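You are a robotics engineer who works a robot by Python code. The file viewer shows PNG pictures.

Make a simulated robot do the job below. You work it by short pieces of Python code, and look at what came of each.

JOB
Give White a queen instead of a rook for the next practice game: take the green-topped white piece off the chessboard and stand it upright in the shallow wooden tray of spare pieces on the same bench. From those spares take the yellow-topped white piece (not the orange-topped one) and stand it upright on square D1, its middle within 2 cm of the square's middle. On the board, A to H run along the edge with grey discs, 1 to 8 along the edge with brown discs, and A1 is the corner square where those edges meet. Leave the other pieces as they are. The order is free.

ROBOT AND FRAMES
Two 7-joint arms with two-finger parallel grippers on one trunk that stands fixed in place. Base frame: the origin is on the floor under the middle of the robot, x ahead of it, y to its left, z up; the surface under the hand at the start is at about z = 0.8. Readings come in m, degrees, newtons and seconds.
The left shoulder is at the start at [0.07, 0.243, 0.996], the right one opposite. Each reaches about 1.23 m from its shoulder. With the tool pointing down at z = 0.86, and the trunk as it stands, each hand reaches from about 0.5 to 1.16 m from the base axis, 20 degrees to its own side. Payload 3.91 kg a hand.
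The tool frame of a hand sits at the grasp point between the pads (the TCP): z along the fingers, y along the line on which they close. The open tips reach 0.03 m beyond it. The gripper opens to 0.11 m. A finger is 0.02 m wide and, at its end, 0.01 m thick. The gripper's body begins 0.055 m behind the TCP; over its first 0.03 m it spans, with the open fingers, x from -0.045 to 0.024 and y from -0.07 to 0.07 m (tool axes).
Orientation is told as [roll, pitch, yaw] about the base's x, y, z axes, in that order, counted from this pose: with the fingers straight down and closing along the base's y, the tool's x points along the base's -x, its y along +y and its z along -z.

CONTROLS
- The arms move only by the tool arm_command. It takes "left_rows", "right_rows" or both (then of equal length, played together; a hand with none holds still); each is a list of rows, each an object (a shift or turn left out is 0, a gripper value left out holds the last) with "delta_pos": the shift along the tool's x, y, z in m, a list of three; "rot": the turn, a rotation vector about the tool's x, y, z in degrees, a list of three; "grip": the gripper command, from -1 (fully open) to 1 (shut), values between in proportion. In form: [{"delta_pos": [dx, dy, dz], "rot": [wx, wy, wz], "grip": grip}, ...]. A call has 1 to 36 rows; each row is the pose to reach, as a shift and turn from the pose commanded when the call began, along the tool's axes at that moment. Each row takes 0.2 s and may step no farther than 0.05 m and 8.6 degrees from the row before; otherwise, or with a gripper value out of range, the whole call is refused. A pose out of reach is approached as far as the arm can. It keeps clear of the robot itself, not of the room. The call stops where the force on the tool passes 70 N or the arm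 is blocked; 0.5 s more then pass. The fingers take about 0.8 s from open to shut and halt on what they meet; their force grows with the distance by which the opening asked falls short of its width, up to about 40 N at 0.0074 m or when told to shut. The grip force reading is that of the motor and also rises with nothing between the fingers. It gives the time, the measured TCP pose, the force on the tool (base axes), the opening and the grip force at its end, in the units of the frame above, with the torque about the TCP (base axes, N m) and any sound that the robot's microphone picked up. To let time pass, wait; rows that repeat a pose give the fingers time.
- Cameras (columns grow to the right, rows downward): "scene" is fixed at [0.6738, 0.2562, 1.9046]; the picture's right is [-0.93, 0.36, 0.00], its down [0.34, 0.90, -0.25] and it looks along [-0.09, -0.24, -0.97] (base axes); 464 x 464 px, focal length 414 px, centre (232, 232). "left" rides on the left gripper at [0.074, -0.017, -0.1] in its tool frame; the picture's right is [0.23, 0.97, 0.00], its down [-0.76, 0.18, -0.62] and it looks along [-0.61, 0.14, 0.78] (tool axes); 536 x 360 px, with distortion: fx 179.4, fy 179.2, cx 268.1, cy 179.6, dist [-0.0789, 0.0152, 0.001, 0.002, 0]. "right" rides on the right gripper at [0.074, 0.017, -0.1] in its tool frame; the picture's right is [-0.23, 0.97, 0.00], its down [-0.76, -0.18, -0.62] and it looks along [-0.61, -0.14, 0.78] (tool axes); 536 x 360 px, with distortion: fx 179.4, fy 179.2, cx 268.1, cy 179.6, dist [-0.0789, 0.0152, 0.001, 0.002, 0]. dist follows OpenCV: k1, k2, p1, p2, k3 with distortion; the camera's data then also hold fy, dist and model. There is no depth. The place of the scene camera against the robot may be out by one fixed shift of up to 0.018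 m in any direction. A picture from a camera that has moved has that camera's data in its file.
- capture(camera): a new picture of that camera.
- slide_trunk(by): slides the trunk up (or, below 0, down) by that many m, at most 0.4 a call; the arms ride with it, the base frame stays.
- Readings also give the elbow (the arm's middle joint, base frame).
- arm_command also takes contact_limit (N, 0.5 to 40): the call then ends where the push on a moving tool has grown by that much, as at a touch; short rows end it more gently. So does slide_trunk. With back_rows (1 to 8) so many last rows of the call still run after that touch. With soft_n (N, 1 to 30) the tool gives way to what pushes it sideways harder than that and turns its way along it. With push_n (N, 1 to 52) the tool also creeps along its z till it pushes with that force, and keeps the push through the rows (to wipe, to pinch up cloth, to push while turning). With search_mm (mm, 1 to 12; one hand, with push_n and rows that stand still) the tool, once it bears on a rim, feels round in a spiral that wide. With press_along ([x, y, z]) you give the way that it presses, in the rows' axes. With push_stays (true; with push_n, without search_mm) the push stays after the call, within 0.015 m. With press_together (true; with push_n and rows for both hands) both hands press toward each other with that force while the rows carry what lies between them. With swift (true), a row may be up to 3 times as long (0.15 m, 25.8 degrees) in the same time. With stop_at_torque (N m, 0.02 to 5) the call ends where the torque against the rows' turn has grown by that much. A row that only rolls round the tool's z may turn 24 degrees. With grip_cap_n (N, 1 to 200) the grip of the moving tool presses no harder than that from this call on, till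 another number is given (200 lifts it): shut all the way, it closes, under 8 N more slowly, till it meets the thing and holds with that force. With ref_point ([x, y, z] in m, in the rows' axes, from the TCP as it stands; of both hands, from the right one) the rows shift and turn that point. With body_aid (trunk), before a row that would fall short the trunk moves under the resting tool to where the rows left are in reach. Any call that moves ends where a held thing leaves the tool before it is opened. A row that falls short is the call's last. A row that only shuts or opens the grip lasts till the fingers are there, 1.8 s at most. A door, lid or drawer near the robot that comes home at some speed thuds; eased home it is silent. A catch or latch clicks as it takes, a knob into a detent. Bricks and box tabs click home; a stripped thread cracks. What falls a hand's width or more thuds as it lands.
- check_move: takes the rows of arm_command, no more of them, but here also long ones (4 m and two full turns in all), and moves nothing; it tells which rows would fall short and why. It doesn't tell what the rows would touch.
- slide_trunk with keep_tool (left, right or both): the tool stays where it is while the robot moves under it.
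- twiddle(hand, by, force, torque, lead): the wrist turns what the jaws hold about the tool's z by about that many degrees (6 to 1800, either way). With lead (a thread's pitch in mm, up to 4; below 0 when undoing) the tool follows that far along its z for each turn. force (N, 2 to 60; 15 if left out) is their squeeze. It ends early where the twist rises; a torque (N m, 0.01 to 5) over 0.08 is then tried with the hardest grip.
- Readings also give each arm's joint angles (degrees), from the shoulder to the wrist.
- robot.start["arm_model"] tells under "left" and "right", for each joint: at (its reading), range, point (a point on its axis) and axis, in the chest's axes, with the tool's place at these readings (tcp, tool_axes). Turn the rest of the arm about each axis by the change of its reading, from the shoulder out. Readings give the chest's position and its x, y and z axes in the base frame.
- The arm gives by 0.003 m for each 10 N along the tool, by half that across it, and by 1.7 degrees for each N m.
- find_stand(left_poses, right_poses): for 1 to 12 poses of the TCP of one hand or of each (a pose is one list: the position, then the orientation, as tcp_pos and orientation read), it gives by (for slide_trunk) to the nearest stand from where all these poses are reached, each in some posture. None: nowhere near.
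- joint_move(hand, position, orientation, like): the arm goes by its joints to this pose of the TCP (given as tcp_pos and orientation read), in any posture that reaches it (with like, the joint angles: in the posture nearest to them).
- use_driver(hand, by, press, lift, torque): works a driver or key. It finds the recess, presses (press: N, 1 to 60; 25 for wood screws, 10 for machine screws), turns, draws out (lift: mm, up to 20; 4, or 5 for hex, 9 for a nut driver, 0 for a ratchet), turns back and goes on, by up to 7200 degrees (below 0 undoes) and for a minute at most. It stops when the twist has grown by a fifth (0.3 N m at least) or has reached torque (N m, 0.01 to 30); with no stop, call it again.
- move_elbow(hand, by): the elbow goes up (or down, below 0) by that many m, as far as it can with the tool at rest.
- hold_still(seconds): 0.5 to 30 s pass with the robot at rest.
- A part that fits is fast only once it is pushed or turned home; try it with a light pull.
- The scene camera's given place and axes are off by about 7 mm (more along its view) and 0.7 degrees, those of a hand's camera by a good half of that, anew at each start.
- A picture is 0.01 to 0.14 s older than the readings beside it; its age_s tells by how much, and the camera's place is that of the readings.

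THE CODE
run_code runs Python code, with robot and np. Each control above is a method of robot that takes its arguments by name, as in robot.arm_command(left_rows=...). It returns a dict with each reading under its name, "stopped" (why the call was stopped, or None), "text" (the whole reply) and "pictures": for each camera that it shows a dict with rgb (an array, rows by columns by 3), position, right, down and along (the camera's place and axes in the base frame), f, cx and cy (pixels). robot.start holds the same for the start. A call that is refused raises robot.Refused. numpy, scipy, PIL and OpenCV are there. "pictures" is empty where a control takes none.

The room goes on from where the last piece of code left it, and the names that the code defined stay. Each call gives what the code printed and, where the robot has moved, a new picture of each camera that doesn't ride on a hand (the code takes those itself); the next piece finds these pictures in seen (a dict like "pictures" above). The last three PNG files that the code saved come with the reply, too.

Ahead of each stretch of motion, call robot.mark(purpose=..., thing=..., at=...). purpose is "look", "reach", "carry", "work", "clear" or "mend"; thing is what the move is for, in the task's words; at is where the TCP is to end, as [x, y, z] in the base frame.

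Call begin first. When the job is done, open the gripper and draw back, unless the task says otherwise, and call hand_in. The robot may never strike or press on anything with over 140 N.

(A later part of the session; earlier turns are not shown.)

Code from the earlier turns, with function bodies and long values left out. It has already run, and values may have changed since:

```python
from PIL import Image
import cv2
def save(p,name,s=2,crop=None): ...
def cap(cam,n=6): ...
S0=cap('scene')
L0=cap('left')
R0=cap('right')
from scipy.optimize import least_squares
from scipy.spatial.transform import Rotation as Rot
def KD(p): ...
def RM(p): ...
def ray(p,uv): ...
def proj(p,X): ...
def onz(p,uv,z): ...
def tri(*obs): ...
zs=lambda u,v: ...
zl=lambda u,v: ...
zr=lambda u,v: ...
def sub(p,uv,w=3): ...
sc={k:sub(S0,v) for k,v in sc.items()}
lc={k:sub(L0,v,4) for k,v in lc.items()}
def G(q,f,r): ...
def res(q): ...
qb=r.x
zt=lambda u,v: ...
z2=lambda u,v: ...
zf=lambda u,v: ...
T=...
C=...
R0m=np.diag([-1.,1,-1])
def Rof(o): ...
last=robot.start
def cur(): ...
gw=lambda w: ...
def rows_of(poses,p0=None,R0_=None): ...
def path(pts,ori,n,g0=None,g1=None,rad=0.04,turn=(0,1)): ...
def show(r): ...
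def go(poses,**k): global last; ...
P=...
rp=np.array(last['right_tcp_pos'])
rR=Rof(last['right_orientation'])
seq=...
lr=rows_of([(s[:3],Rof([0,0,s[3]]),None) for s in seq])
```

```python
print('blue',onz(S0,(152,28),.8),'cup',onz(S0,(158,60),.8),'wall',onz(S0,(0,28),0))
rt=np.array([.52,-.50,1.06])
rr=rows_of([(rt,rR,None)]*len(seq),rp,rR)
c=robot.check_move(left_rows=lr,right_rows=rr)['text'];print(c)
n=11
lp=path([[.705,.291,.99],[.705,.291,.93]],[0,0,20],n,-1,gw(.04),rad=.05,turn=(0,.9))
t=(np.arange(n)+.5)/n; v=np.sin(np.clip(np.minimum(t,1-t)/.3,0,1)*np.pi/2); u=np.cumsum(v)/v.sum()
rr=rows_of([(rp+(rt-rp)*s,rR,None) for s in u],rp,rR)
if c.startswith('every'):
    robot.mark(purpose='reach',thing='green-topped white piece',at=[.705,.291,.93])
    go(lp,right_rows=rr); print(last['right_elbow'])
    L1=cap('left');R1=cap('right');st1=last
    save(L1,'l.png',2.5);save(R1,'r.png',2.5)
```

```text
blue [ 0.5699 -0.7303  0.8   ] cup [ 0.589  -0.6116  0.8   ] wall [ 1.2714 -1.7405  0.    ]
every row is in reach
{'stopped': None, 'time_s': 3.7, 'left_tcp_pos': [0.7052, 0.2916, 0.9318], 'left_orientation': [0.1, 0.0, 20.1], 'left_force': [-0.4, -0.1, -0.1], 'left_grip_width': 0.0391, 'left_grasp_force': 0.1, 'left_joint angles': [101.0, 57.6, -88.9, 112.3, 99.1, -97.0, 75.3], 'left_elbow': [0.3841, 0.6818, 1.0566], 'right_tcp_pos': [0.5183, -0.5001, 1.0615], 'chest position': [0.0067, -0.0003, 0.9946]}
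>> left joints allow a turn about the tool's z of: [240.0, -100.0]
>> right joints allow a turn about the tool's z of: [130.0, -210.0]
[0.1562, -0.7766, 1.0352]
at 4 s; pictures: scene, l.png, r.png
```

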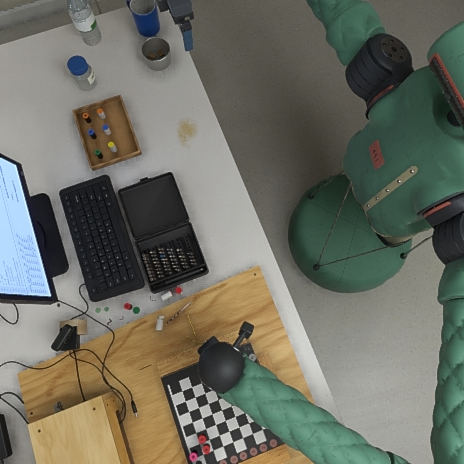

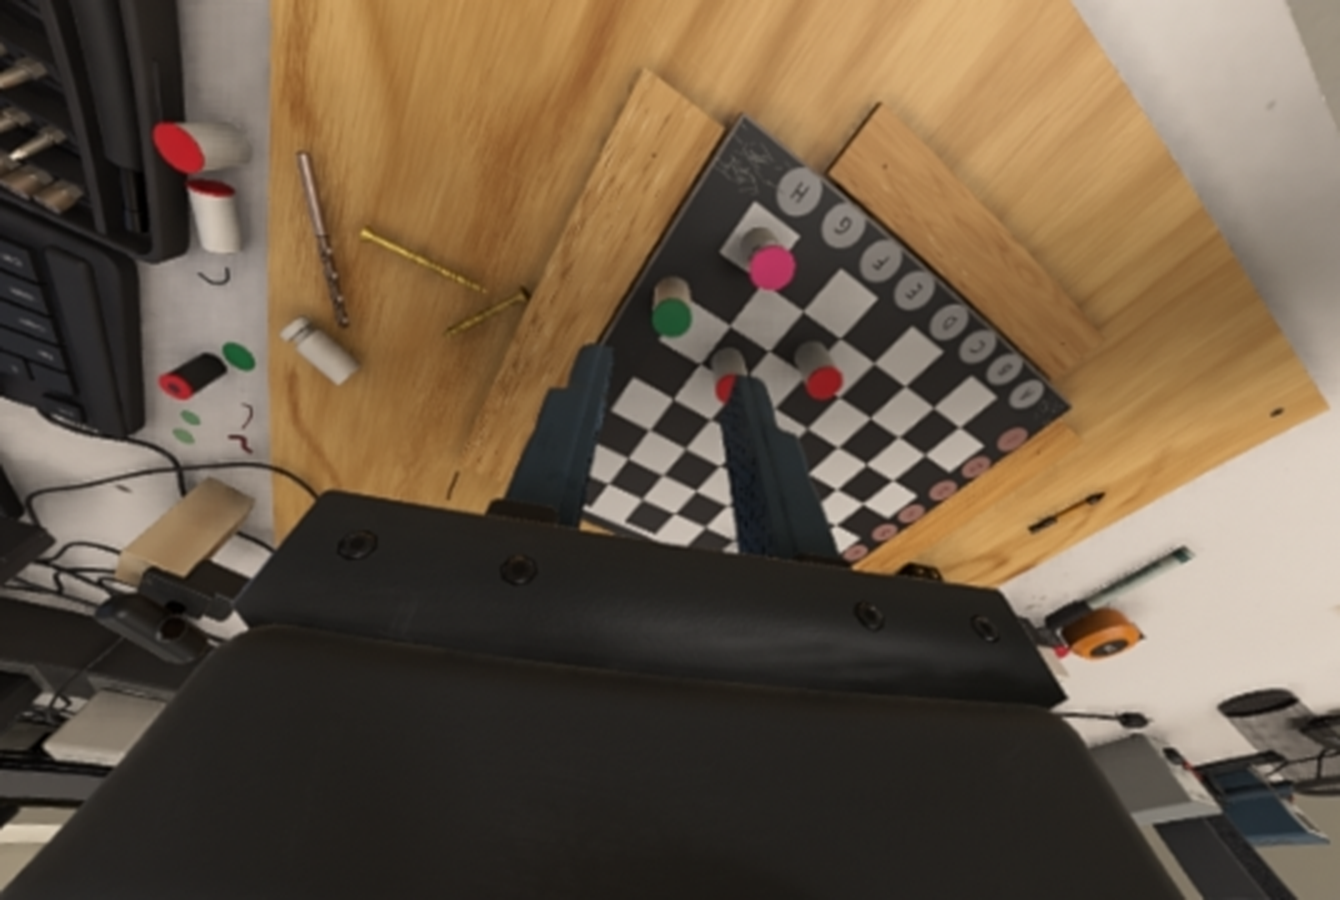

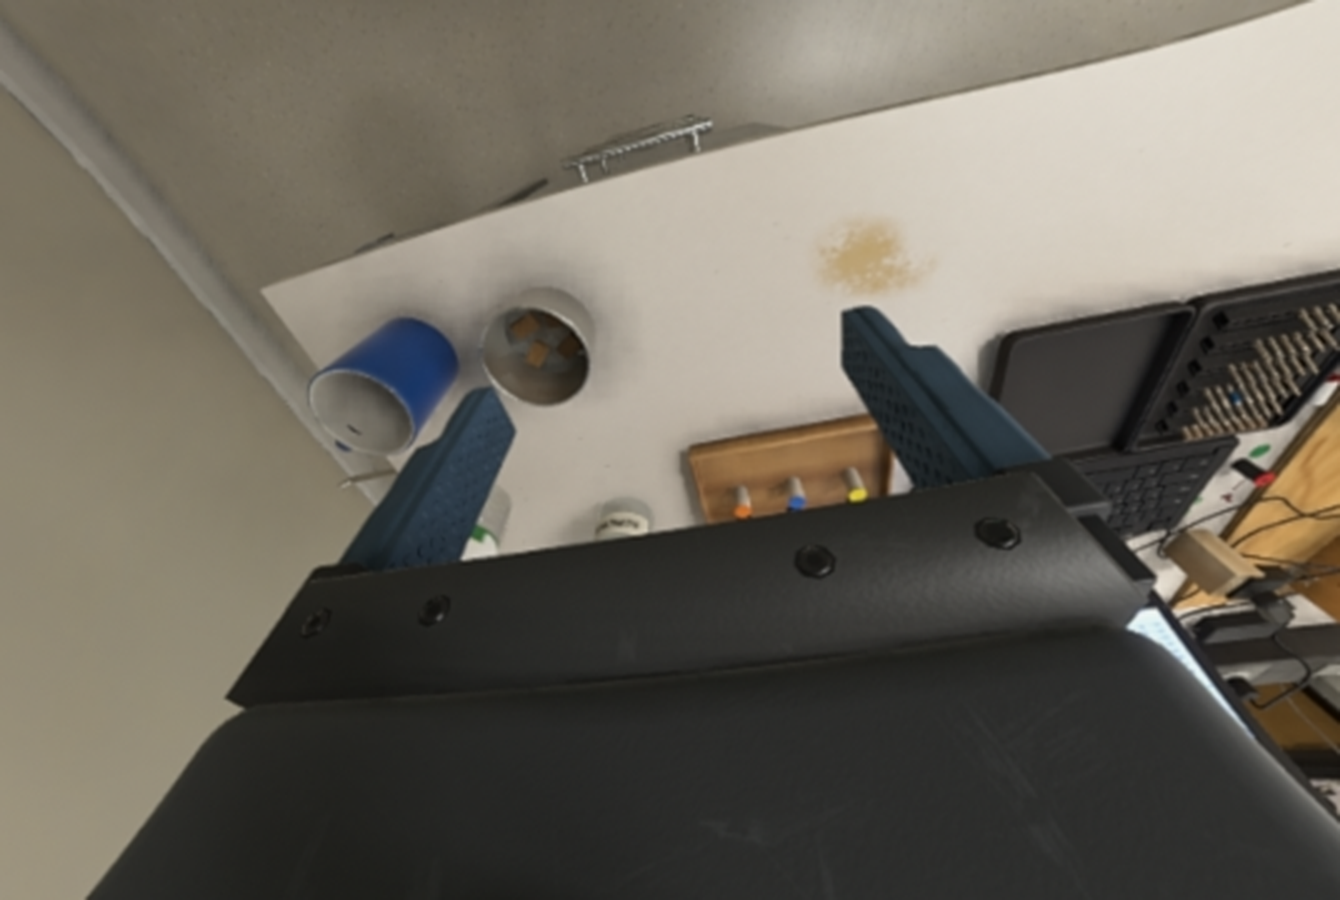

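```python
S1=cap('scene')
save(L1,'l.png',10,(220,75,345,185))
a=Image.fromarray(L0['rgb']).crop((160,115,220,175)).resize((600,600),Image.LANCZOS);b=Image.fromarray(L0['rgb']).crop((310,145,370,205)).resize((600,600),Image.LANCZOS)
im=Image.new('RGB',(1200,600));im.paste(a,(0,0));im.paste(b,(600,0));im.save('f.png')
save(R1,'r.png',10,(265,155,370,220))
for p,st in ((L0,robot.start),(L1,st1)):
    w=st['left_grip_width'];R=Rof(st['left_orientation']);t=np.array(st['left_tcp_pos'])
    print('cam in tool',R.T@(p['position']-t))
    for sy in (-1,1):
        print([proj(p,t+R@np.array([x,sy*w/2,.03]))[0].round(1) for x in (.01,0,-.01)])
```

```text
cam in tool [ 0.0727 -0.0179 -0.1004]
[array([202.3, 127.1]), array([202.1, 138.8]), array([201.9, 149.5])]
[array([335.1, 155.2]), array([330.1, 164.8]), array([325.4, 173.6])]
cam in tool [ 0.0737 -0.017  -0.0983]
[array([246.6, 138.5]), array([244.6, 149.5]), array([242.9, 159.7])]
[array([294.6, 148.5]), array([290.8, 158.8]), array([287.4, 168.3])]
at 4 s; pictures: l.png, f.png, r.png
```

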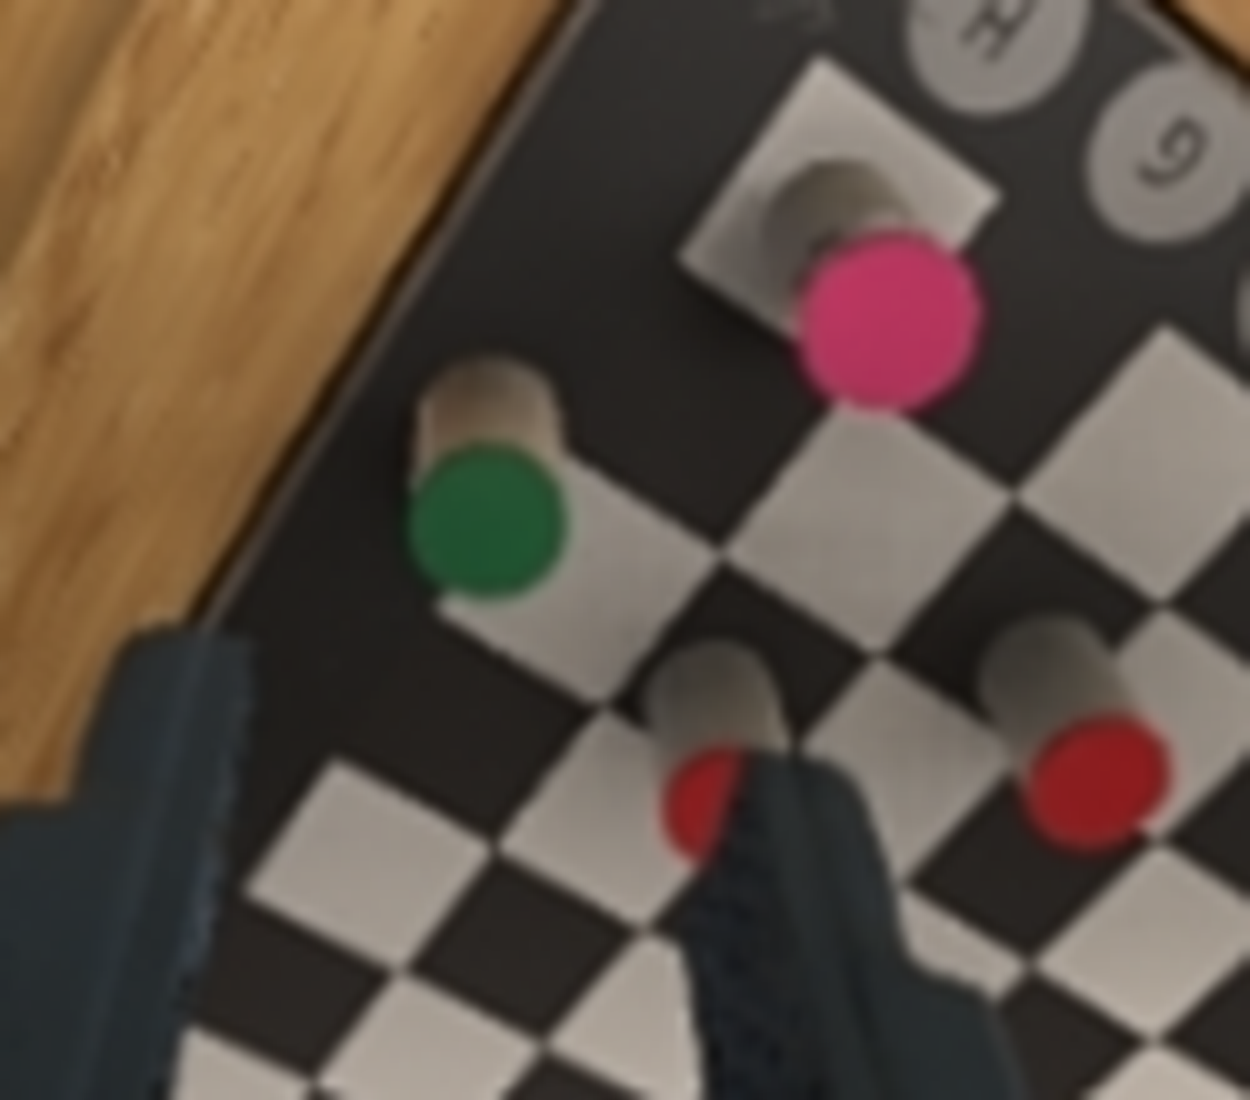

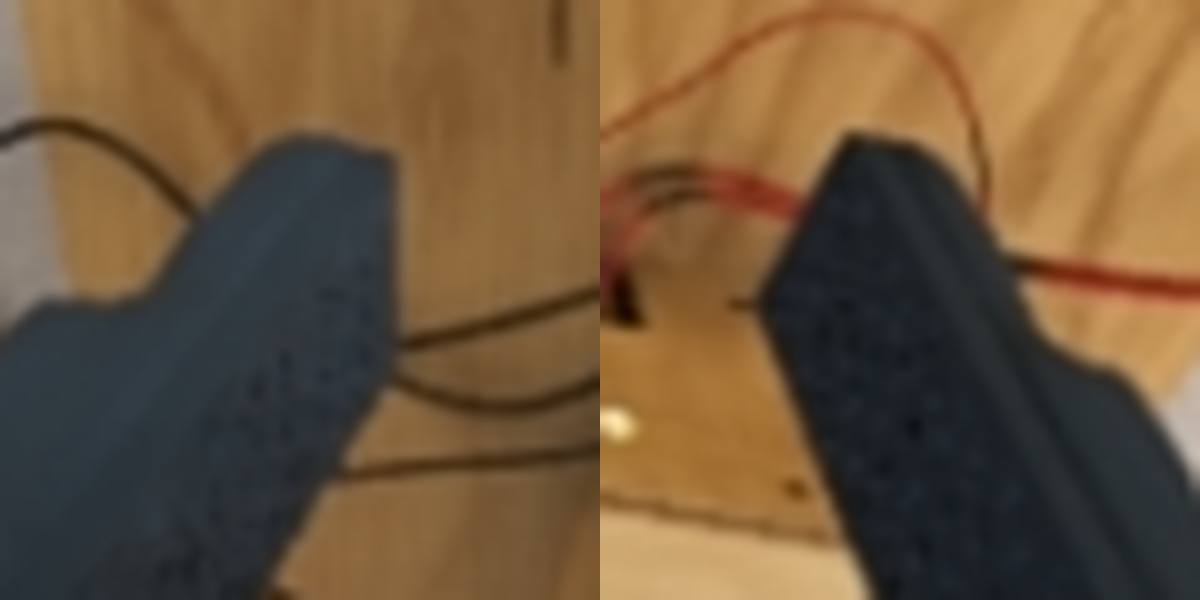

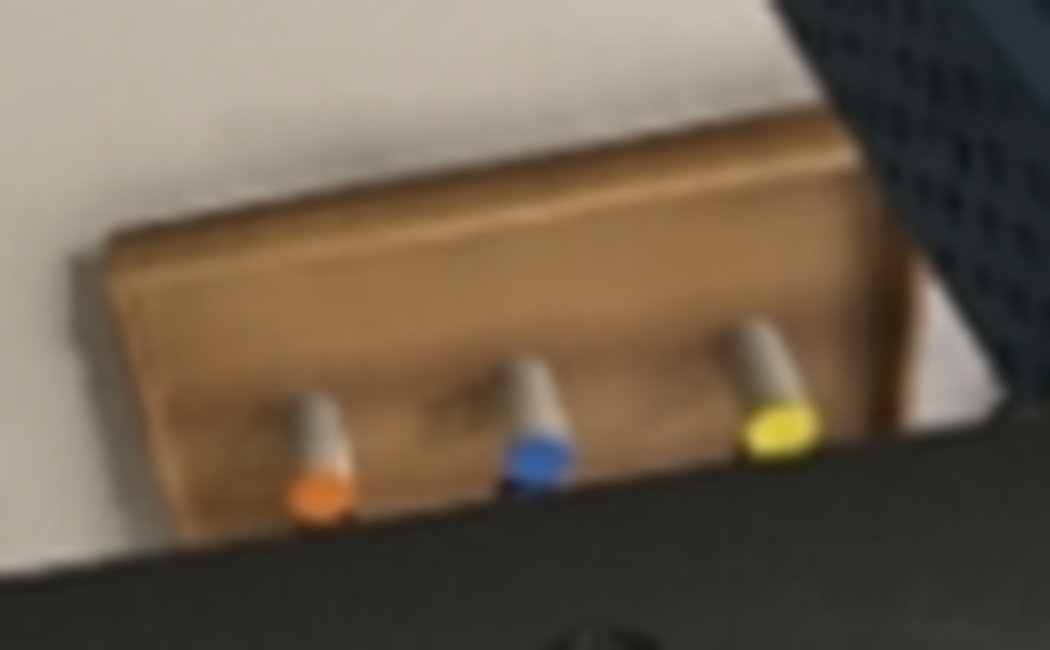

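```python
z1=lambda u,v:(220+u/10,75+v/10); zr1=lambda u,v:(265+u/10,155+v/10)
l1={(7,2):z1(722,553),(6,1):z1(1014,495),(6,2):z1(876,654),(7,3):z1(604,708),(7,4):z1(496,849),(7,5):z1(398,971),(6,5):z1(542,1048),(5,1):z1(1162,605),(4,2):z1(1156,842),(4,3):z1(1030,968),(3,3):z1(1152,1042),
 (3,1):zf(906,385),(2,1):zf(936,407),(1,1):zf(963,428),(2,2):zf(901,437),(3,2):zf(871,417),(1,2):zf(928,456),(2,3):zf(870,465),(1,3):zf(897,482)}
l1={k:sub(L1,v,4) for k,v in l1.items()}
s1={k:sub(S1,proj(S1,G(qb,*k))[0]+[-.6,1.3]) for k in [(6,7),(5,7),(4,7),(6,6),(5,6),(4,6),(3,6),(3,5),(2,5),(2,4),(1,4),(1,3),(1,5)]}
def corr(p,e):
    q=dict(p);R=RM(p);U,_,Vt=np.linalg.svd(R);R=U@Vt
    q['position']=p['position']+R@e[:3]; R=R@Rot.from_rotvec(e[3:6]).as_matrix(); q['right'],q['down'],q['along']=R.T; return q
Rct=Rof(st1['left_orientation']).T@RM(L1)
LT=dict(L1);LT['position']=np.array([.074,-.017,-.1]);LT['right'],LT['down'],LT['along']=Rct.T
fing=[((.01,-.055),(199.7,130.3)),((-.01,-.055),(199.9,152.0)),((.01,.055),(335.0,158.0)),((-.01,.055),(325.6,175.3)),((.01,-.0196),(245.4,138.8)),((.01,.0196),(294.6,149.8))]
V={'S0':S0,'S1':S1,'L0':L0,'L1':L1,'R0':R0,'R1':R1}
grid={'S0':sc,'S1':s1,'L0':lc,'L1':l1}
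pts={'green':{'S0':zs(519,275),'L1':z1(487,521),'L0':zl(225,1)},'pink':{'S0':zs(661,292),'L1':z1(890,320)},'red1':{'S0':zs(526,436),'L0':zl(387,122)},'red2':{'S0':zs(646,511),'L0':zl(553,30),'L1':z1(1097,783)},
'yel':{'S0':zt(460,595),'R0':zr(751,484),'R1':zr1(781,430)},'bluW':{'R0':zr(525,531),'R1':zr1(538,462)},'orW':{'R0':zr(329,579),'R1':zr1(322,496)},'c_nr':{'S0':zt(548,95),'R0':zr(72,340),'R1':zr1(105,278)}}
for (k,(a,b,c)),d in zip(C.items(),[zf(176,385),zf(238,356),zf(179,147),zf(190,418),zf(184,436)]): pts[k]={'S0':a,'L0':b,'R0':c,'L1':d}
pts['gdisc']['R1']=zf(1259,451)
def BA():
    names=list(pts);X0=[tri(*[(V[v],uv) for v,uv in pts[k].items()])[0] for k in names]; hv=[v for v in V if v[0]!='S']
    def un(x):
        E={'S':x[:6],'L':x[6:12],'R':x[12:18]};q=x[18:23];J=x[23:23+3*len(hv)].reshape(-1,3);X=x[23+3*len(hv):].reshape(-1,3)
        W={v:corr(p,E[v[0]]) for v,p in V.items()}
        for v,j in zip(hv,J): W[v]['position']=W[v]['position']+j
        return E,q,J,X,W
    def f(x):
        E,q,J,X,W=un(x);r=[]
        for v,g in grid.items(): r.append((proj(W[v],np.array([G(q,*k) for k in g]))-np.array(list(g.values()))).ravel()/.3)
        for k,Xk in zip(names,X):
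            for v,uv in pts[k].items(): r.append((proj(W[v],Xk)[0]-uv)/.4)
        Lc=corr(LT,E['L'])
        for (a,b),uv in fing: r.append((proj(Lc,np.array([a,b,.03]))[0]-uv)/1.5)
        r+=[E['S'][:3]/.01,E['S'][3:]/.01,E['L'][:3]/.003,E['L'][3:]/.006,E['R'][:3]/.003,E['R'][3:]/.006,J.ravel()/.0006]
        return np.concatenate(r)
    r=least_squares(f,np.r_[np.zeros(18),qb,np.zeros(3*len(hv)),np.ravel(X0)],x_scale=.001,loss='soft_l1')
    E,q,J,X,W=un(r.x);sd=np.sqrt(np.diag(np.linalg.inv(r.jac.T@r.jac)))
    print('rms',r.fun.std(),E,'board',q,sd[18:23],J)
    for k,Xk,s in zip(names,X,sd[23+3*len(hv):].reshape(-1,3)): print(k,Xk,s)
    return E,q,dict(zip(names,X)),W
E,qB,X,W=BA()
print('green base',onz(W['L1'],z1(490,425),qB[2]),'cap dia',np.linalg.norm(onz(W['L1'],z1(407,521),X['green'][2])-onz(W['L1'],z1(567,521),X['green'][2])),'base dia',np.linalg.norm(onz(W['L1'],z1(418,425),qB[2])-onz(W['L1'],z1(562,425),qB[2])))
print([ (proj(corr(LT,E['L']),np.array([a,b,.03]))[0]-uv).round(1) for (a,b),uv in fing])
print('D1',G(qB,3.5,.5))
```

```text
rms 0.3808742165219536 {'S': array([ 0.0026, -0.0018, -0.005 ,  0.0021,  0.0011,  0.0024]), 'L': array([ 0.0005, -0.0017,  0.0011, -0.0032, -0.0019,  0.0054]), 'R': array([-0.    ,  0.0008,  0.0098, -0.0017, -0.0022, -0.0026])} board [ 0.6499  0.5021  0.8197 -0.0007  0.0255] [0.0013 0.0015 0.002  0.0032 0.0001] [[-0.0001  0.0005 -0.0002]
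 [ 0.     -0.0005  0.0003]
 [ 0.0002 -0.0002 -0.0001]
 [-0.0001  0.0001  0.    ]]
green [0.7029 0.2909 0.848 ] [0.0011 0.001  0.0022]
pink [0.6628 0.3102 0.8553] [0.0011 0.0015 0.0038]
red1 [0.7168 0.3344 0.8482] [0.0013 0.0012 0.008 ]
red2 [0.6907 0.3676 0.8485] [0.0011 0.0012 0.0022]
yel [ 0.7987 -0.374   0.8343] [0.0022 0.0023 0.0029]
bluW [ 0.798  -0.4343  0.8324] [0.0024 0.0024 0.0033]
orW [ 0.7979 -0.4897  0.8325] [0.0025 0.0025 0.0034]
c_nr [ 0.7283 -0.5324  0.815 ] [0.0025 0.0025 0.0034]
redB [0.8931 0.0766 0.8235] [0.0016 0.0013 0.0023]
gdisc [0.8788 0.0908 0.7956] [0.0015 0.0012 0.0024]
redW [0.7544 0.0856 0.8241] [0.0013 0.0012 0.0022]
g1 [0.9523 0.0603 0.796 ] [0.0018 0.0014 0.0024]
g2 [0.9736 0.0548 0.7957] [0.0019 0.0014 0.0024]
green base [0.7024 0.2912 0.8197] cap dia 0.016819575099556738 base dia 0.016951836057730253
[array([0.6, 0.1]), array([0.4, 0.7]), array([-0.8, -0.6]), array([-1. ,  0.5]), array([0.6, 0.5]), array([-0.5, -0.8])]
D1 [0.6625 0.413  0.8197]
at 4 s; pictures: none, as the robot has not moved
```

```python
sx=tri((W['L1'],zf(643,67)),(W['S0'],zs(655,30)));print('strip',sx)
if sx[0][2]<.826:
    gp=[.7027,.291,.858]
    robot.mark(purpose='reach',thing='green-topped white piece',at=gp)
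    go(path([gp],[0,0,20],7,gw(.04),gw(.036)))
    L2=cap('left');save(L2,'l0.png',6,(190,90,350,230))
    print(onz(corr(L2,E['L']),(268,180),.848), proj(corr(L2,E['L']),X['green']))
```

```text
strip (array([0.6366, 0.2368, 0.8451]), [0.0001, 0.0001])
at 4 s; pictures: none, as the robot has not moved
```

```python
def ortho(p,x0,x1,y0,y1,z,s=.0005):
    xs=np.arange(x0,x1,s);ys=np.arange(y0,y1,s);XX,YY=np.meshgrid(xs,ys,indexing='ij')
    uv=proj(p,np.c_[XX.ravel(),YY.ravel(),np.full(XX.size,z)]).reshape(*XX.shape,2).astype(np.float32)-.5
    return cv2.remap(p['rgb'],uv[...,0],uv[...,1],cv2.INTER_CUBIC)
def hp(a):
    g=a.astype(np.float32).mean(2);return (cv2.GaussianBlur(g,(0,0),2)-cv2.GaussianBlur(g,(0,0),8)).ravel()
for z in np.arange(.806,.846,.002):
    print(round(z,3),round(np.corrcoef(*[hp(ortho(W[v],.72,.85,.247,.271,z)) for v in ('L0','L1')])[0,1],2),end='; ')
Image.fromarray(np.hstack([ortho(W[v],.61,.89,.21,.35,.82,.00035) for v in ('L0','L1','S0')])).save('o.png')
```

```text
0.806 0.26; 0.808 0.28; 0.81 0.31; 0.812 0.34; 0.814 0.37; 0.816 0.39; 0.818 0.4; 0.82 0.4; 0.822 0.4; 0.824 0.39; 0.826 0.38; 0.828 0.37; 0.83 0.34; 0.832 0.31; 0.834 0.28; 0.836 0.24; 0.838 0.21; 0.84 0.18; 0.842 0.14; 0.844 0.09;
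at 4 s; pictures: o.png
```

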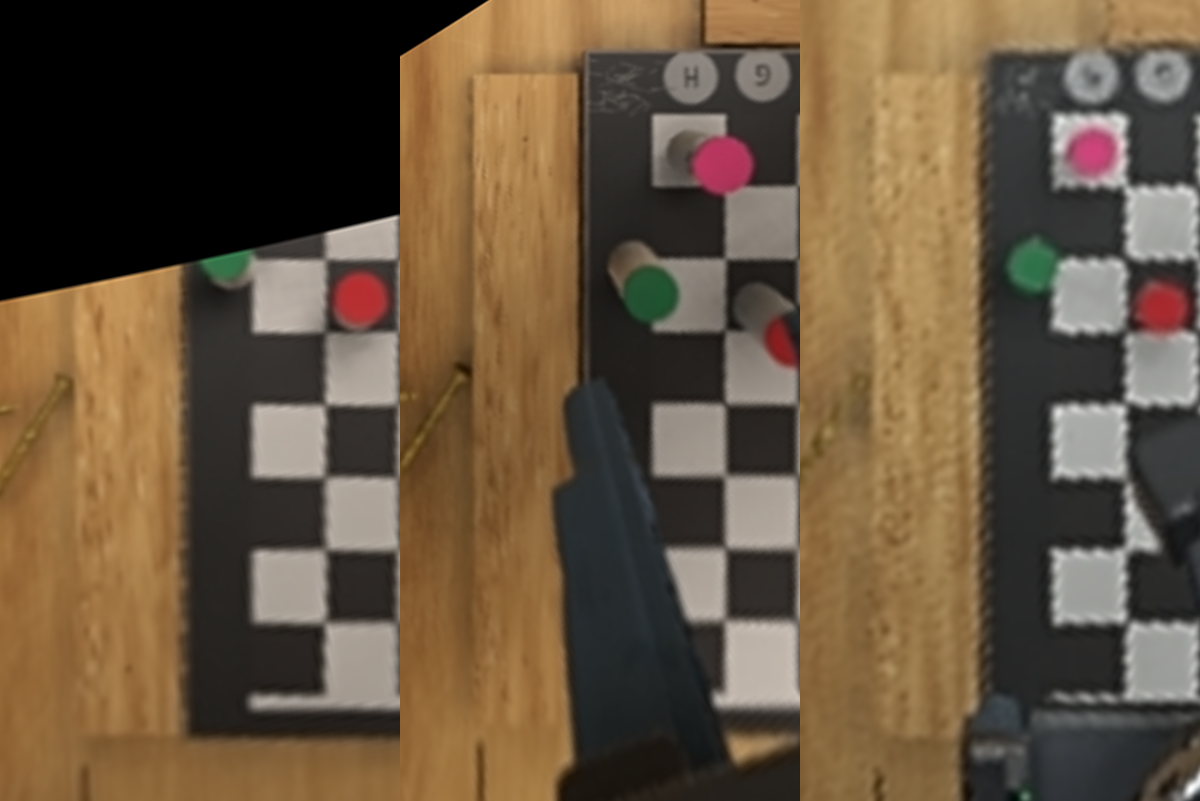

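```python
gp=[.7027,.291,.858]
robot.mark(purpose='reach',thing='green-topped white piece',at=gp)
go(path([gp],[0,0,20],7,gw(.04),gw(.036)))
L2=cap('left');save(L2,'l.png',7,(190,90,350,230))
print((proj(corr(L2,E['L']),X['green'])[0]-[190,90])*7)
```

```text
{'stopped': None, 'time_s': 5.5, 'left_tcp_pos': [0.7005, 0.2909, 0.8575], 'left_orientation': [0.1, -0.2, 20.0], 'left_force': [-0.1, -0.6, 0.3], 'left_grip_width': 0.0361, 'left_grasp_force': 0.1, 'left_joint angles': [96.4, 58.5, -91.4, 114.3, 94.2, -92.0, 75.8], 'left_elbow': [0.3822, 0.6825, 1.0299], 'right_tcp_pos': [0.5182, -0.5002, 1.0616], 'chest position': [0.0067, -0.0003, 0.9941]}
>> left joints allow a turn about the tool's z of: [240.0, -90.0]
[529.6036 565.1296]
at 5 s; pictures: scene, l.png
```

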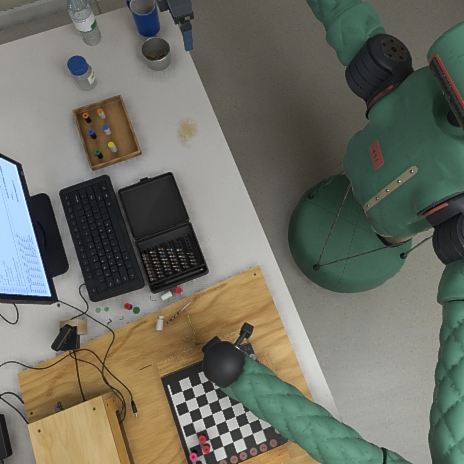

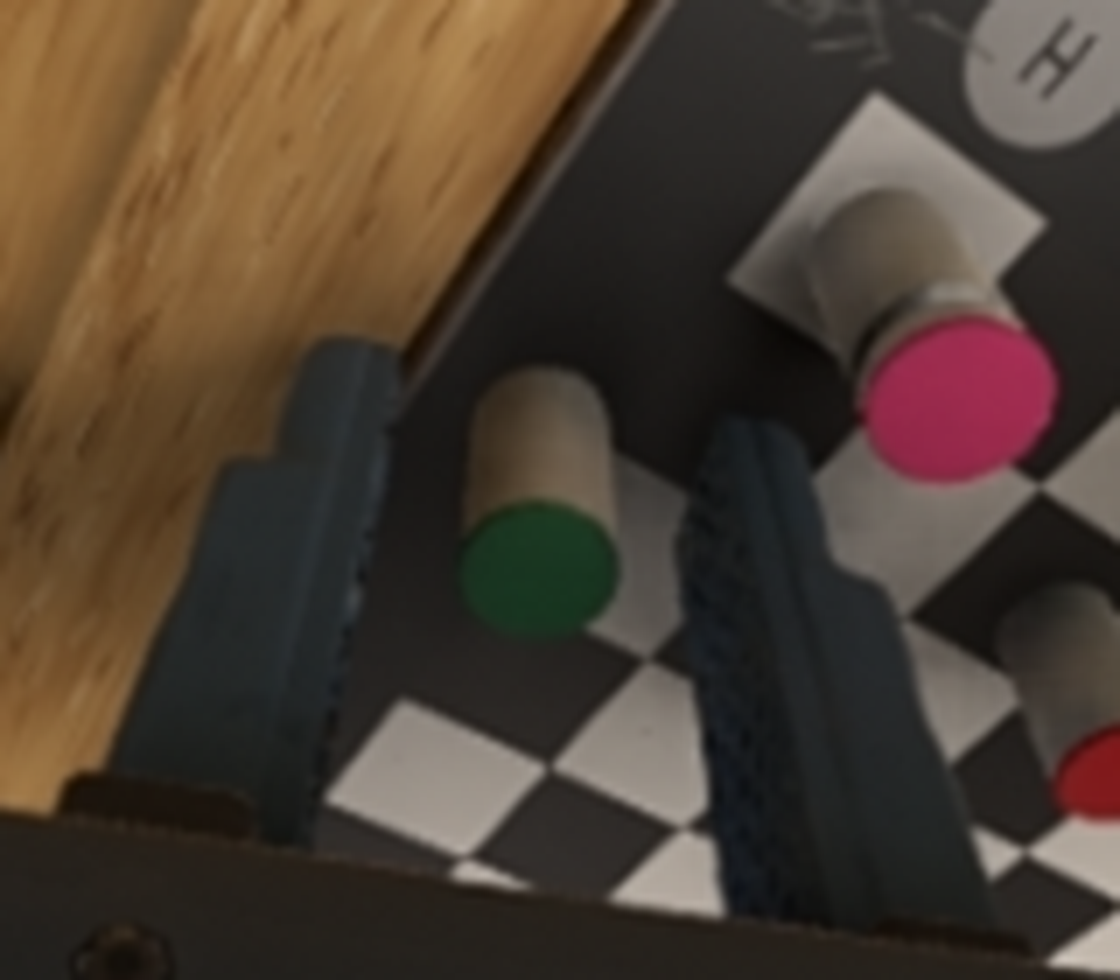

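```python
last=robot.arm_command(left_rows=[{'grip':1}],grip_cap_n=15);show(last);stg=last
L3=cap('left',3);save(L3,'l0.png',5,(190,90,350,230))
if .012<last['left_grip_width']<.02:
    p=cur()[0];tp=[.761,-.404,.89]
    ps=path([[p[0],p[1],.96],[tp[0],tp[1],.96],tp],[0,0,0],28,rad=.05,turn=(.1,.85))
    c=robot.check_move(left_rows=rows_of(ps))['text'];print(c)
    if c.startswith('every'):
        robot.mark(purpose='carry',thing='green-topped white piece',at=tp)
        go(ps);L4=cap('left');st4=last;save(L4,'l.png',2.5)
```

```text
{'stopped': None, 'time_s': 7.8, 'left_tcp_pos': [0.7025, 0.2906, 0.8564], 'left_orientation': [0.1, 0.0, 20.0], 'left_force': [1.1, -0.1, 0.1], 'left_grip_width': 0.016, 'left_grasp_force': 12.4, 'left_joint angles': [96.4, 58.4, -91.3, 114.1, 94.4, -92.2, 75.6], 'left_elbow': [0.3808, 0.685, 1.0263], 'right_tcp_pos': [0.5184, -0.5002, 1.0615], 'chest position': [0.0067, -0.0004, 0.9941]}
>> left joints allow a turn about the tool's z of: [240.0, -90.0]
every row is in reach
{'stopped': None, 'time_s': 14.4, 'left_tcp_pos': [0.7587, -0.403, 0.8948], 'left_orientation': [-0.2, -0.1, -0.2], 'left_force': [0.3, 1.0, 0.4], 'left_grip_width': 0.0159, 'left_grasp_force': 12.0, 'left_joint angles': [98.4, -14.1, -90.4, 60.2, 97.9, -91.3, 74.2], 'left_elbow': [0.5802, 0.0756, 1.0705], 'right_tcp_pos': [0.518, -0.5003, 1.0613], 'chest position': [0.0085, -0.0064, 0.9959]}
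>> left joints allow a turn about the tool's z of: [240.0, -100.0]
at 14 s; pictures: scene, l0.png, l.png
```

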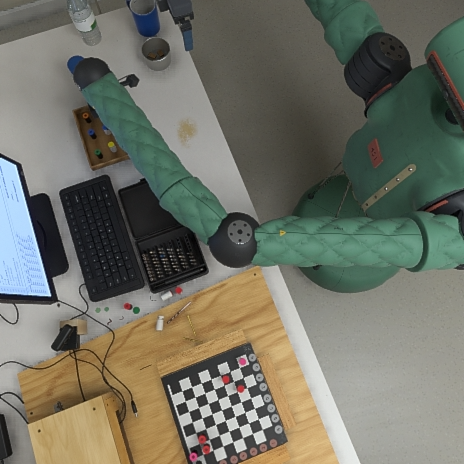

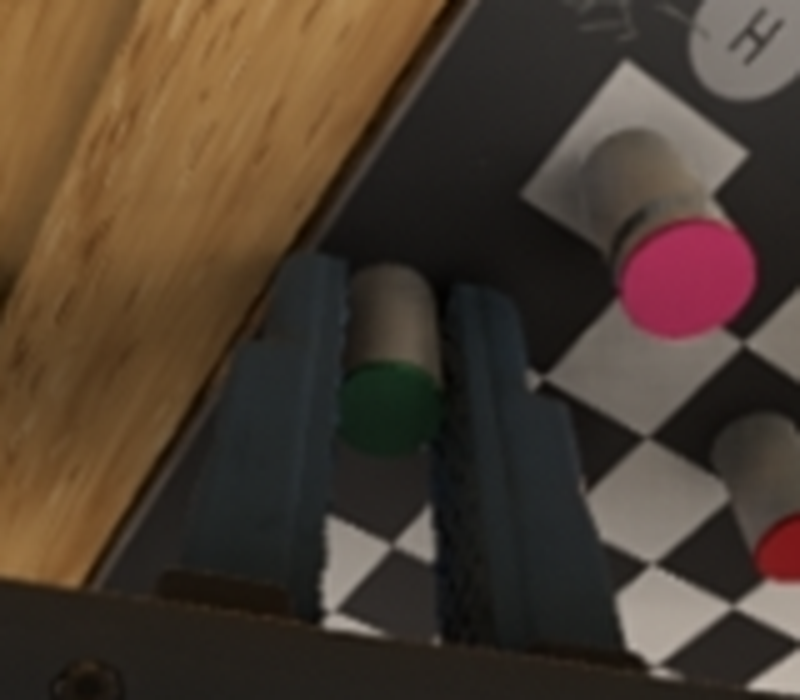

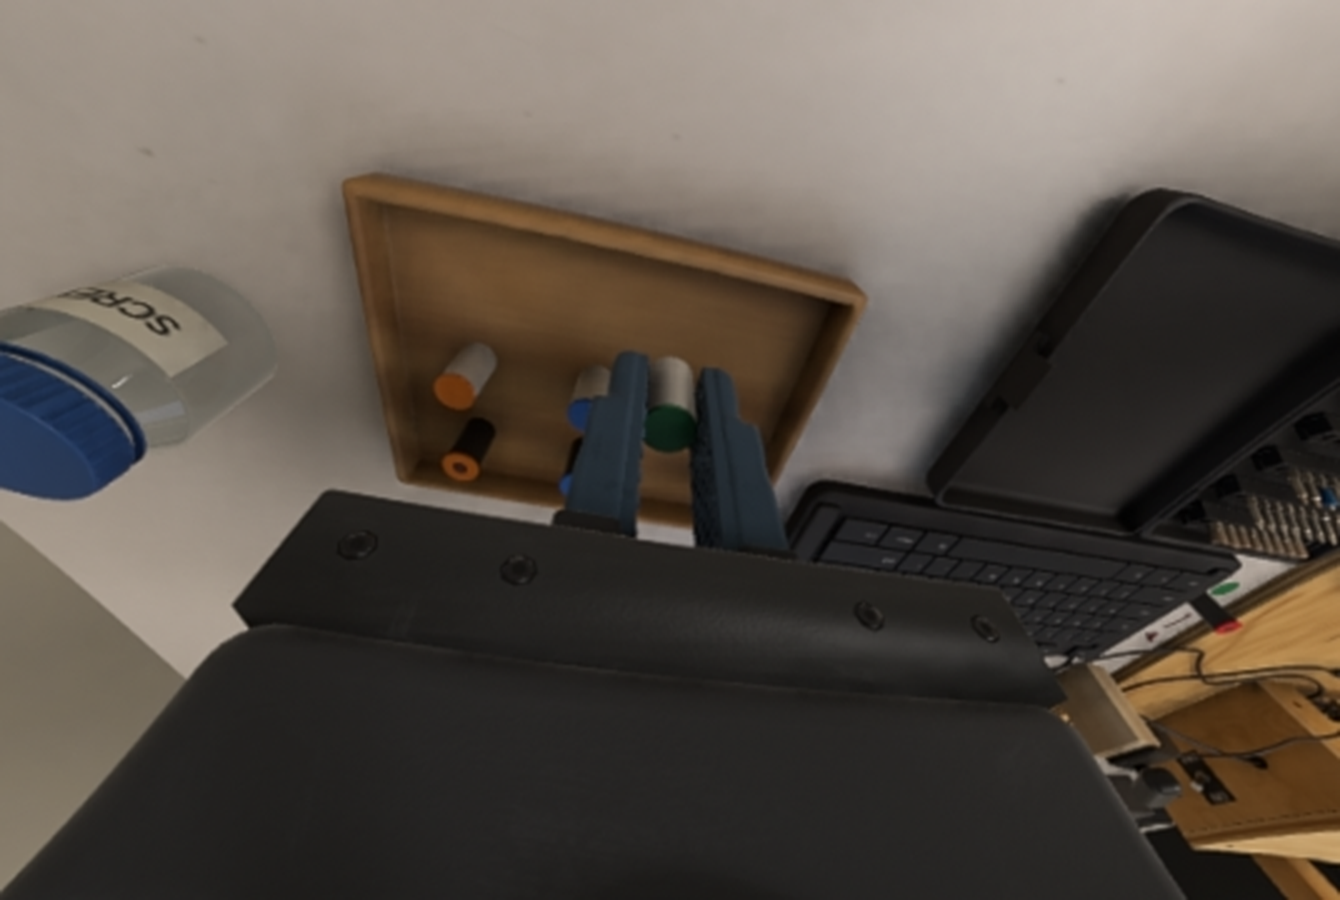

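```python
cmd=[np.array([.761,-.4042,.8898]),Rof([0,0,0])]
def cur(): return cmd[0].copy(),cmd[1].copy()
def go(poses,**k):
    global last
    last=robot.arm_command(left_rows=rows_of(poses),**k); show(last)
    cmd[0]=np.array(poses[-1][0],float) if not last['stopped'] else np.array(last['left_tcp_pos'],float); cmd[1]=poses[-1][1]
    return last
cit=Rof(stg['left_orientation']).T@(L3['position']-np.array(stg['left_tcp_pos']));print(cit)
def tcp_of(p): return p['position']-RM(p)@Rct.T@cit
print('settled tcp',tcp_of(L4))
S2=cap('scene');R2=cap('right')
save(L4,'l.png',6,(130,60,355,220));save(S1,'s.png',10,(65,85,155,180));save(S2,'s2.png',7,(150,330,300,464))
```

```text
[ 0.0734 -0.0173 -0.101 ]
settled tcp [ 0.7577 -0.404   0.8914]
at 14 s; pictures: l.png, s.png, s2.png
```

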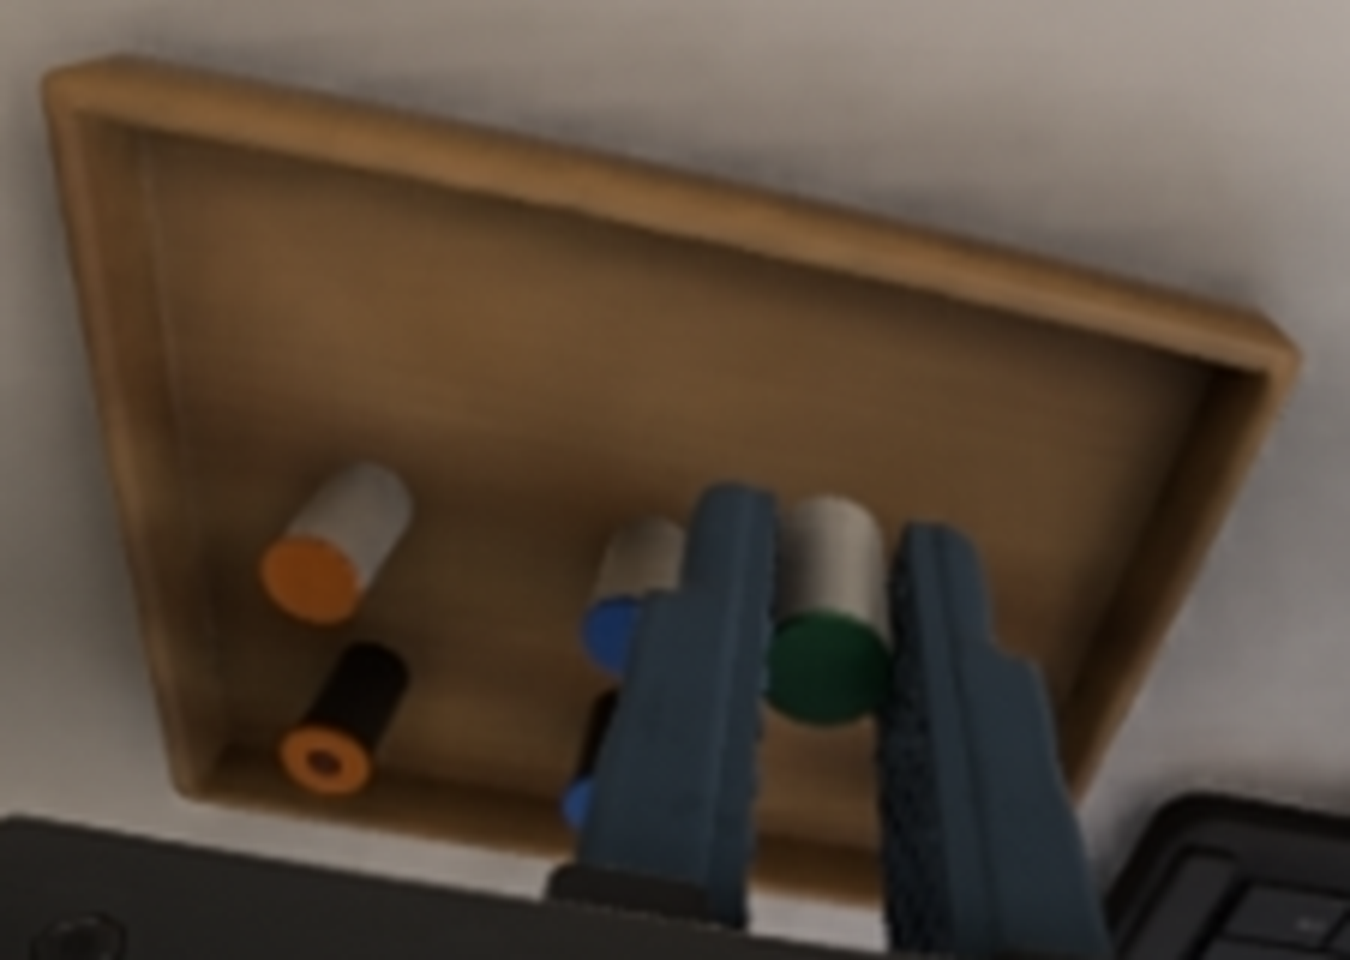

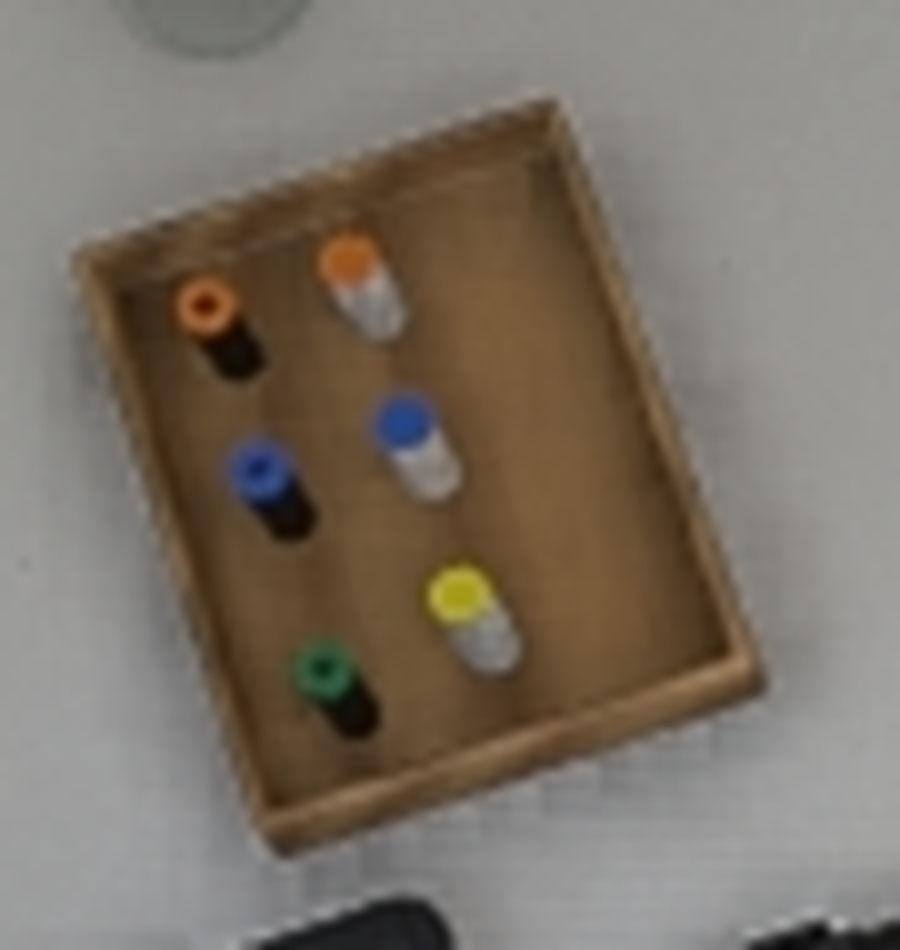

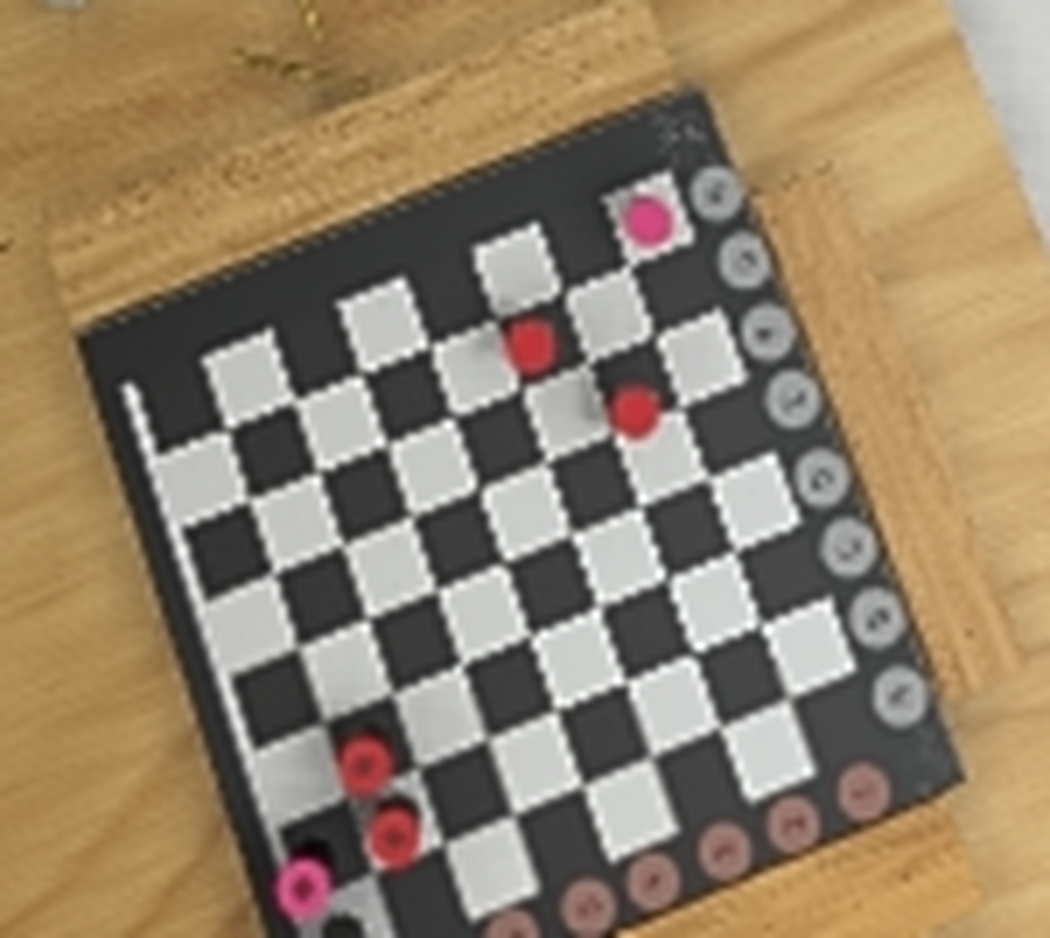

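```python
z4=lambda u,v:(130+u/6,60+v/6); zl2=lambda u,v:(190+u/7,90+v/7)
V['L4']=L4;V['L2']=L2
grid['L2']={k:sub(L2,v,4) for k,v in {(7,3):zl2(649,660),(7,4):zl2(549,768),(7,5):zl2(467,858),(6,4):zl2(684,828),(6,1):zl2(1040,486)}.items()}
pts['green']['L2']=zl2(539,570);pts['pink']['L2']=zl2(962,400)
pts['orW'].update(S1=zt(348,262),L4=z4(312,579));pts['bluW']['S1']=zt(404,423)
pts['orB']={'S1':zt(207,306),'L4':z4(325,761)};pts['c_nr']['L4']=z4(42,82)
pts['c_nl']={'S1':zt(757,652),'L4':z4(1302,352),'R0':zr(845,108)}
pts['grnB']={'S1':zt(325,669),'R0':zr(829,625)}
pts['orWbase']={'S1':zt(381,316),'L4':z4(368,505),'R0':zr(366,534),'R1':zr1(315,414)}
pts['gdisc']['L4']=zf(1225,589)
E,qB,X,W=BA()
for z in (.798,.802,.806): print(z,onz(W['L4'],z4(368,505),z),onz(W['L4'],z4(372,675),z))
print(onz(W['S1'],zt(325,669),X['orB'][2]), 'inner wall',onz(W['L4'],z4(1270,375),X['c_nl'][2]),onz(W['L4'],z4(1075,770),X['c_nl'][2]))
```

```text
rms 0.5853151192571643 {'S': array([ 0.0048, -0.0006, -0.0034,  0.0028, -0.0006,  0.0025]), 'L': array([ 0.0007, -0.0014,  0.001 , -0.0011, -0.0033,  0.004 ]), 'R': array([-0.0011,  0.001 ,  0.0105,  0.001 ,  0.0022, -0.0006])} board [ 0.6494  0.5016  0.8202 -0.0001  0.0254] [0.0011 0.0012 0.0017 0.0017 0.0001] [[-0.0002  0.001  -0.0003]
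 [-0.0002 -0.0001  0.0006]
 [ 0.0002 -0.0001 -0.0001]
 [-0.0001  0.      0.    ]
 [-0.0001  0.     -0.0002]
 [ 0.0005 -0.0005  0.0001]]
green [0.7024 0.291  0.8495] [0.001  0.0009 0.0018]
pink [0.6624 0.3106 0.8551] [0.001  0.0011 0.0022]
red1 [0.7163 0.3344 0.8485] [0.0012 0.0011 0.0078]
red2 [0.6902 0.3675 0.8491] [0.0011 0.0011 0.002 ]
yel [ 0.7984 -0.3732  0.834 ] [0.0014 0.0011 0.0023]
bluW [ 0.798  -0.4333  0.8311] [0.0015 0.0012 0.0025]
orW [ 0.798  -0.4887  0.8307] [0.0015 0.0011 0.0023]
c_nr [ 0.728  -0.5318  0.8141] [0.0013 0.0014 0.0025]
redB [0.8922 0.0772 0.825 ] [0.0012 0.001  0.0018]
gdisc [0.8777 0.0915 0.7976] [0.0012 0.001  0.0017]
redW [0.7538 0.0861 0.8257] [0.001  0.0009 0.0017]
g1 [0.9512 0.0609 0.7975] [0.0013 0.001  0.0018]
g2 [0.9725 0.0554 0.7972] [0.0014 0.001  0.0018]
orB [ 0.8404 -0.4887  0.8319] [0.0019 0.0012 0.0024]
c_nl [ 0.7262 -0.3312  0.8173] [0.0013 0.0014 0.0029]
grnB [ 0.8412 -0.3667  0.8306] [0.0019 0.0017 0.0039]
orWbase [ 0.7976 -0.4879  0.8032] [0.0016 0.0011 0.0026]
0.798 [ 0.8008 -0.4898  0.798 ] [ 0.8446 -0.4906  0.798 ]
0.802 [ 0.7983 -0.4884  0.802 ] [ 0.8413 -0.4892  0.802 ]
0.806 [ 0.7959 -0.4869  0.806 ] [ 0.838  -0.4877  0.806 ]
[ 0.8407 -0.3656  0.8319] inner wall [ 0.7312 -0.3347  0.8173] [ 0.8215 -0.3356  0.8173]
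at 14 s; pictures: none, as the robot has not moved
```

```python
robot.mark(purpose='carry',thing='green-topped white piece',at=[.761,-.404,.838])
zsq=[.885,.880,.875,.870,.865,.860,.855,.850,.846,.843,.841,.8395,.838,.837,.836,.835,.834]
go([([.7615,-.4042,z],Rof([0,0,0]),None) for z in zsq],contact_limit=3)
L5=cap('left');save(L5,'l.png',2.5);print(tcp_of(L5))
```

```text
{'stopped': "stopped in row 16 (left hand): the force on the tool changed by as much as was asked; the commanded pose now lies on the row's line, as far along as the tool got", 'time_s': 18.2, 'left_tcp_pos': [0.7587, -0.4026, 0.8413], 'left_orientation': [-0.2, 0.0, -0.2], 'left_force': [0.9, 0.1, 0.4], 'left_grip_width': 0.0159, 'left_grasp_force': 12.4, 'left_joint angles': [95.5, -14.0, -92.7, 61.0, 96.3, -88.5, 74.6], 'left_elbow': [0.5859, 0.0746, 1.0427], 'right_tcp_pos': [0.518, -0.5005, 1.0612], 'chest position': [0.0085, -0.0064, 0.9958]}
>> left joints allow a turn about the tool's z of: [240.0, -100.0]
>> stopped in row 16 (left hand): the force on the tool changed by as much as was asked; the commanded pose now lies on the row's line, as far along as the tool got
[ 0.7591 -0.4009  0.8387]
at 18 s; pictures: scene, l.png
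```

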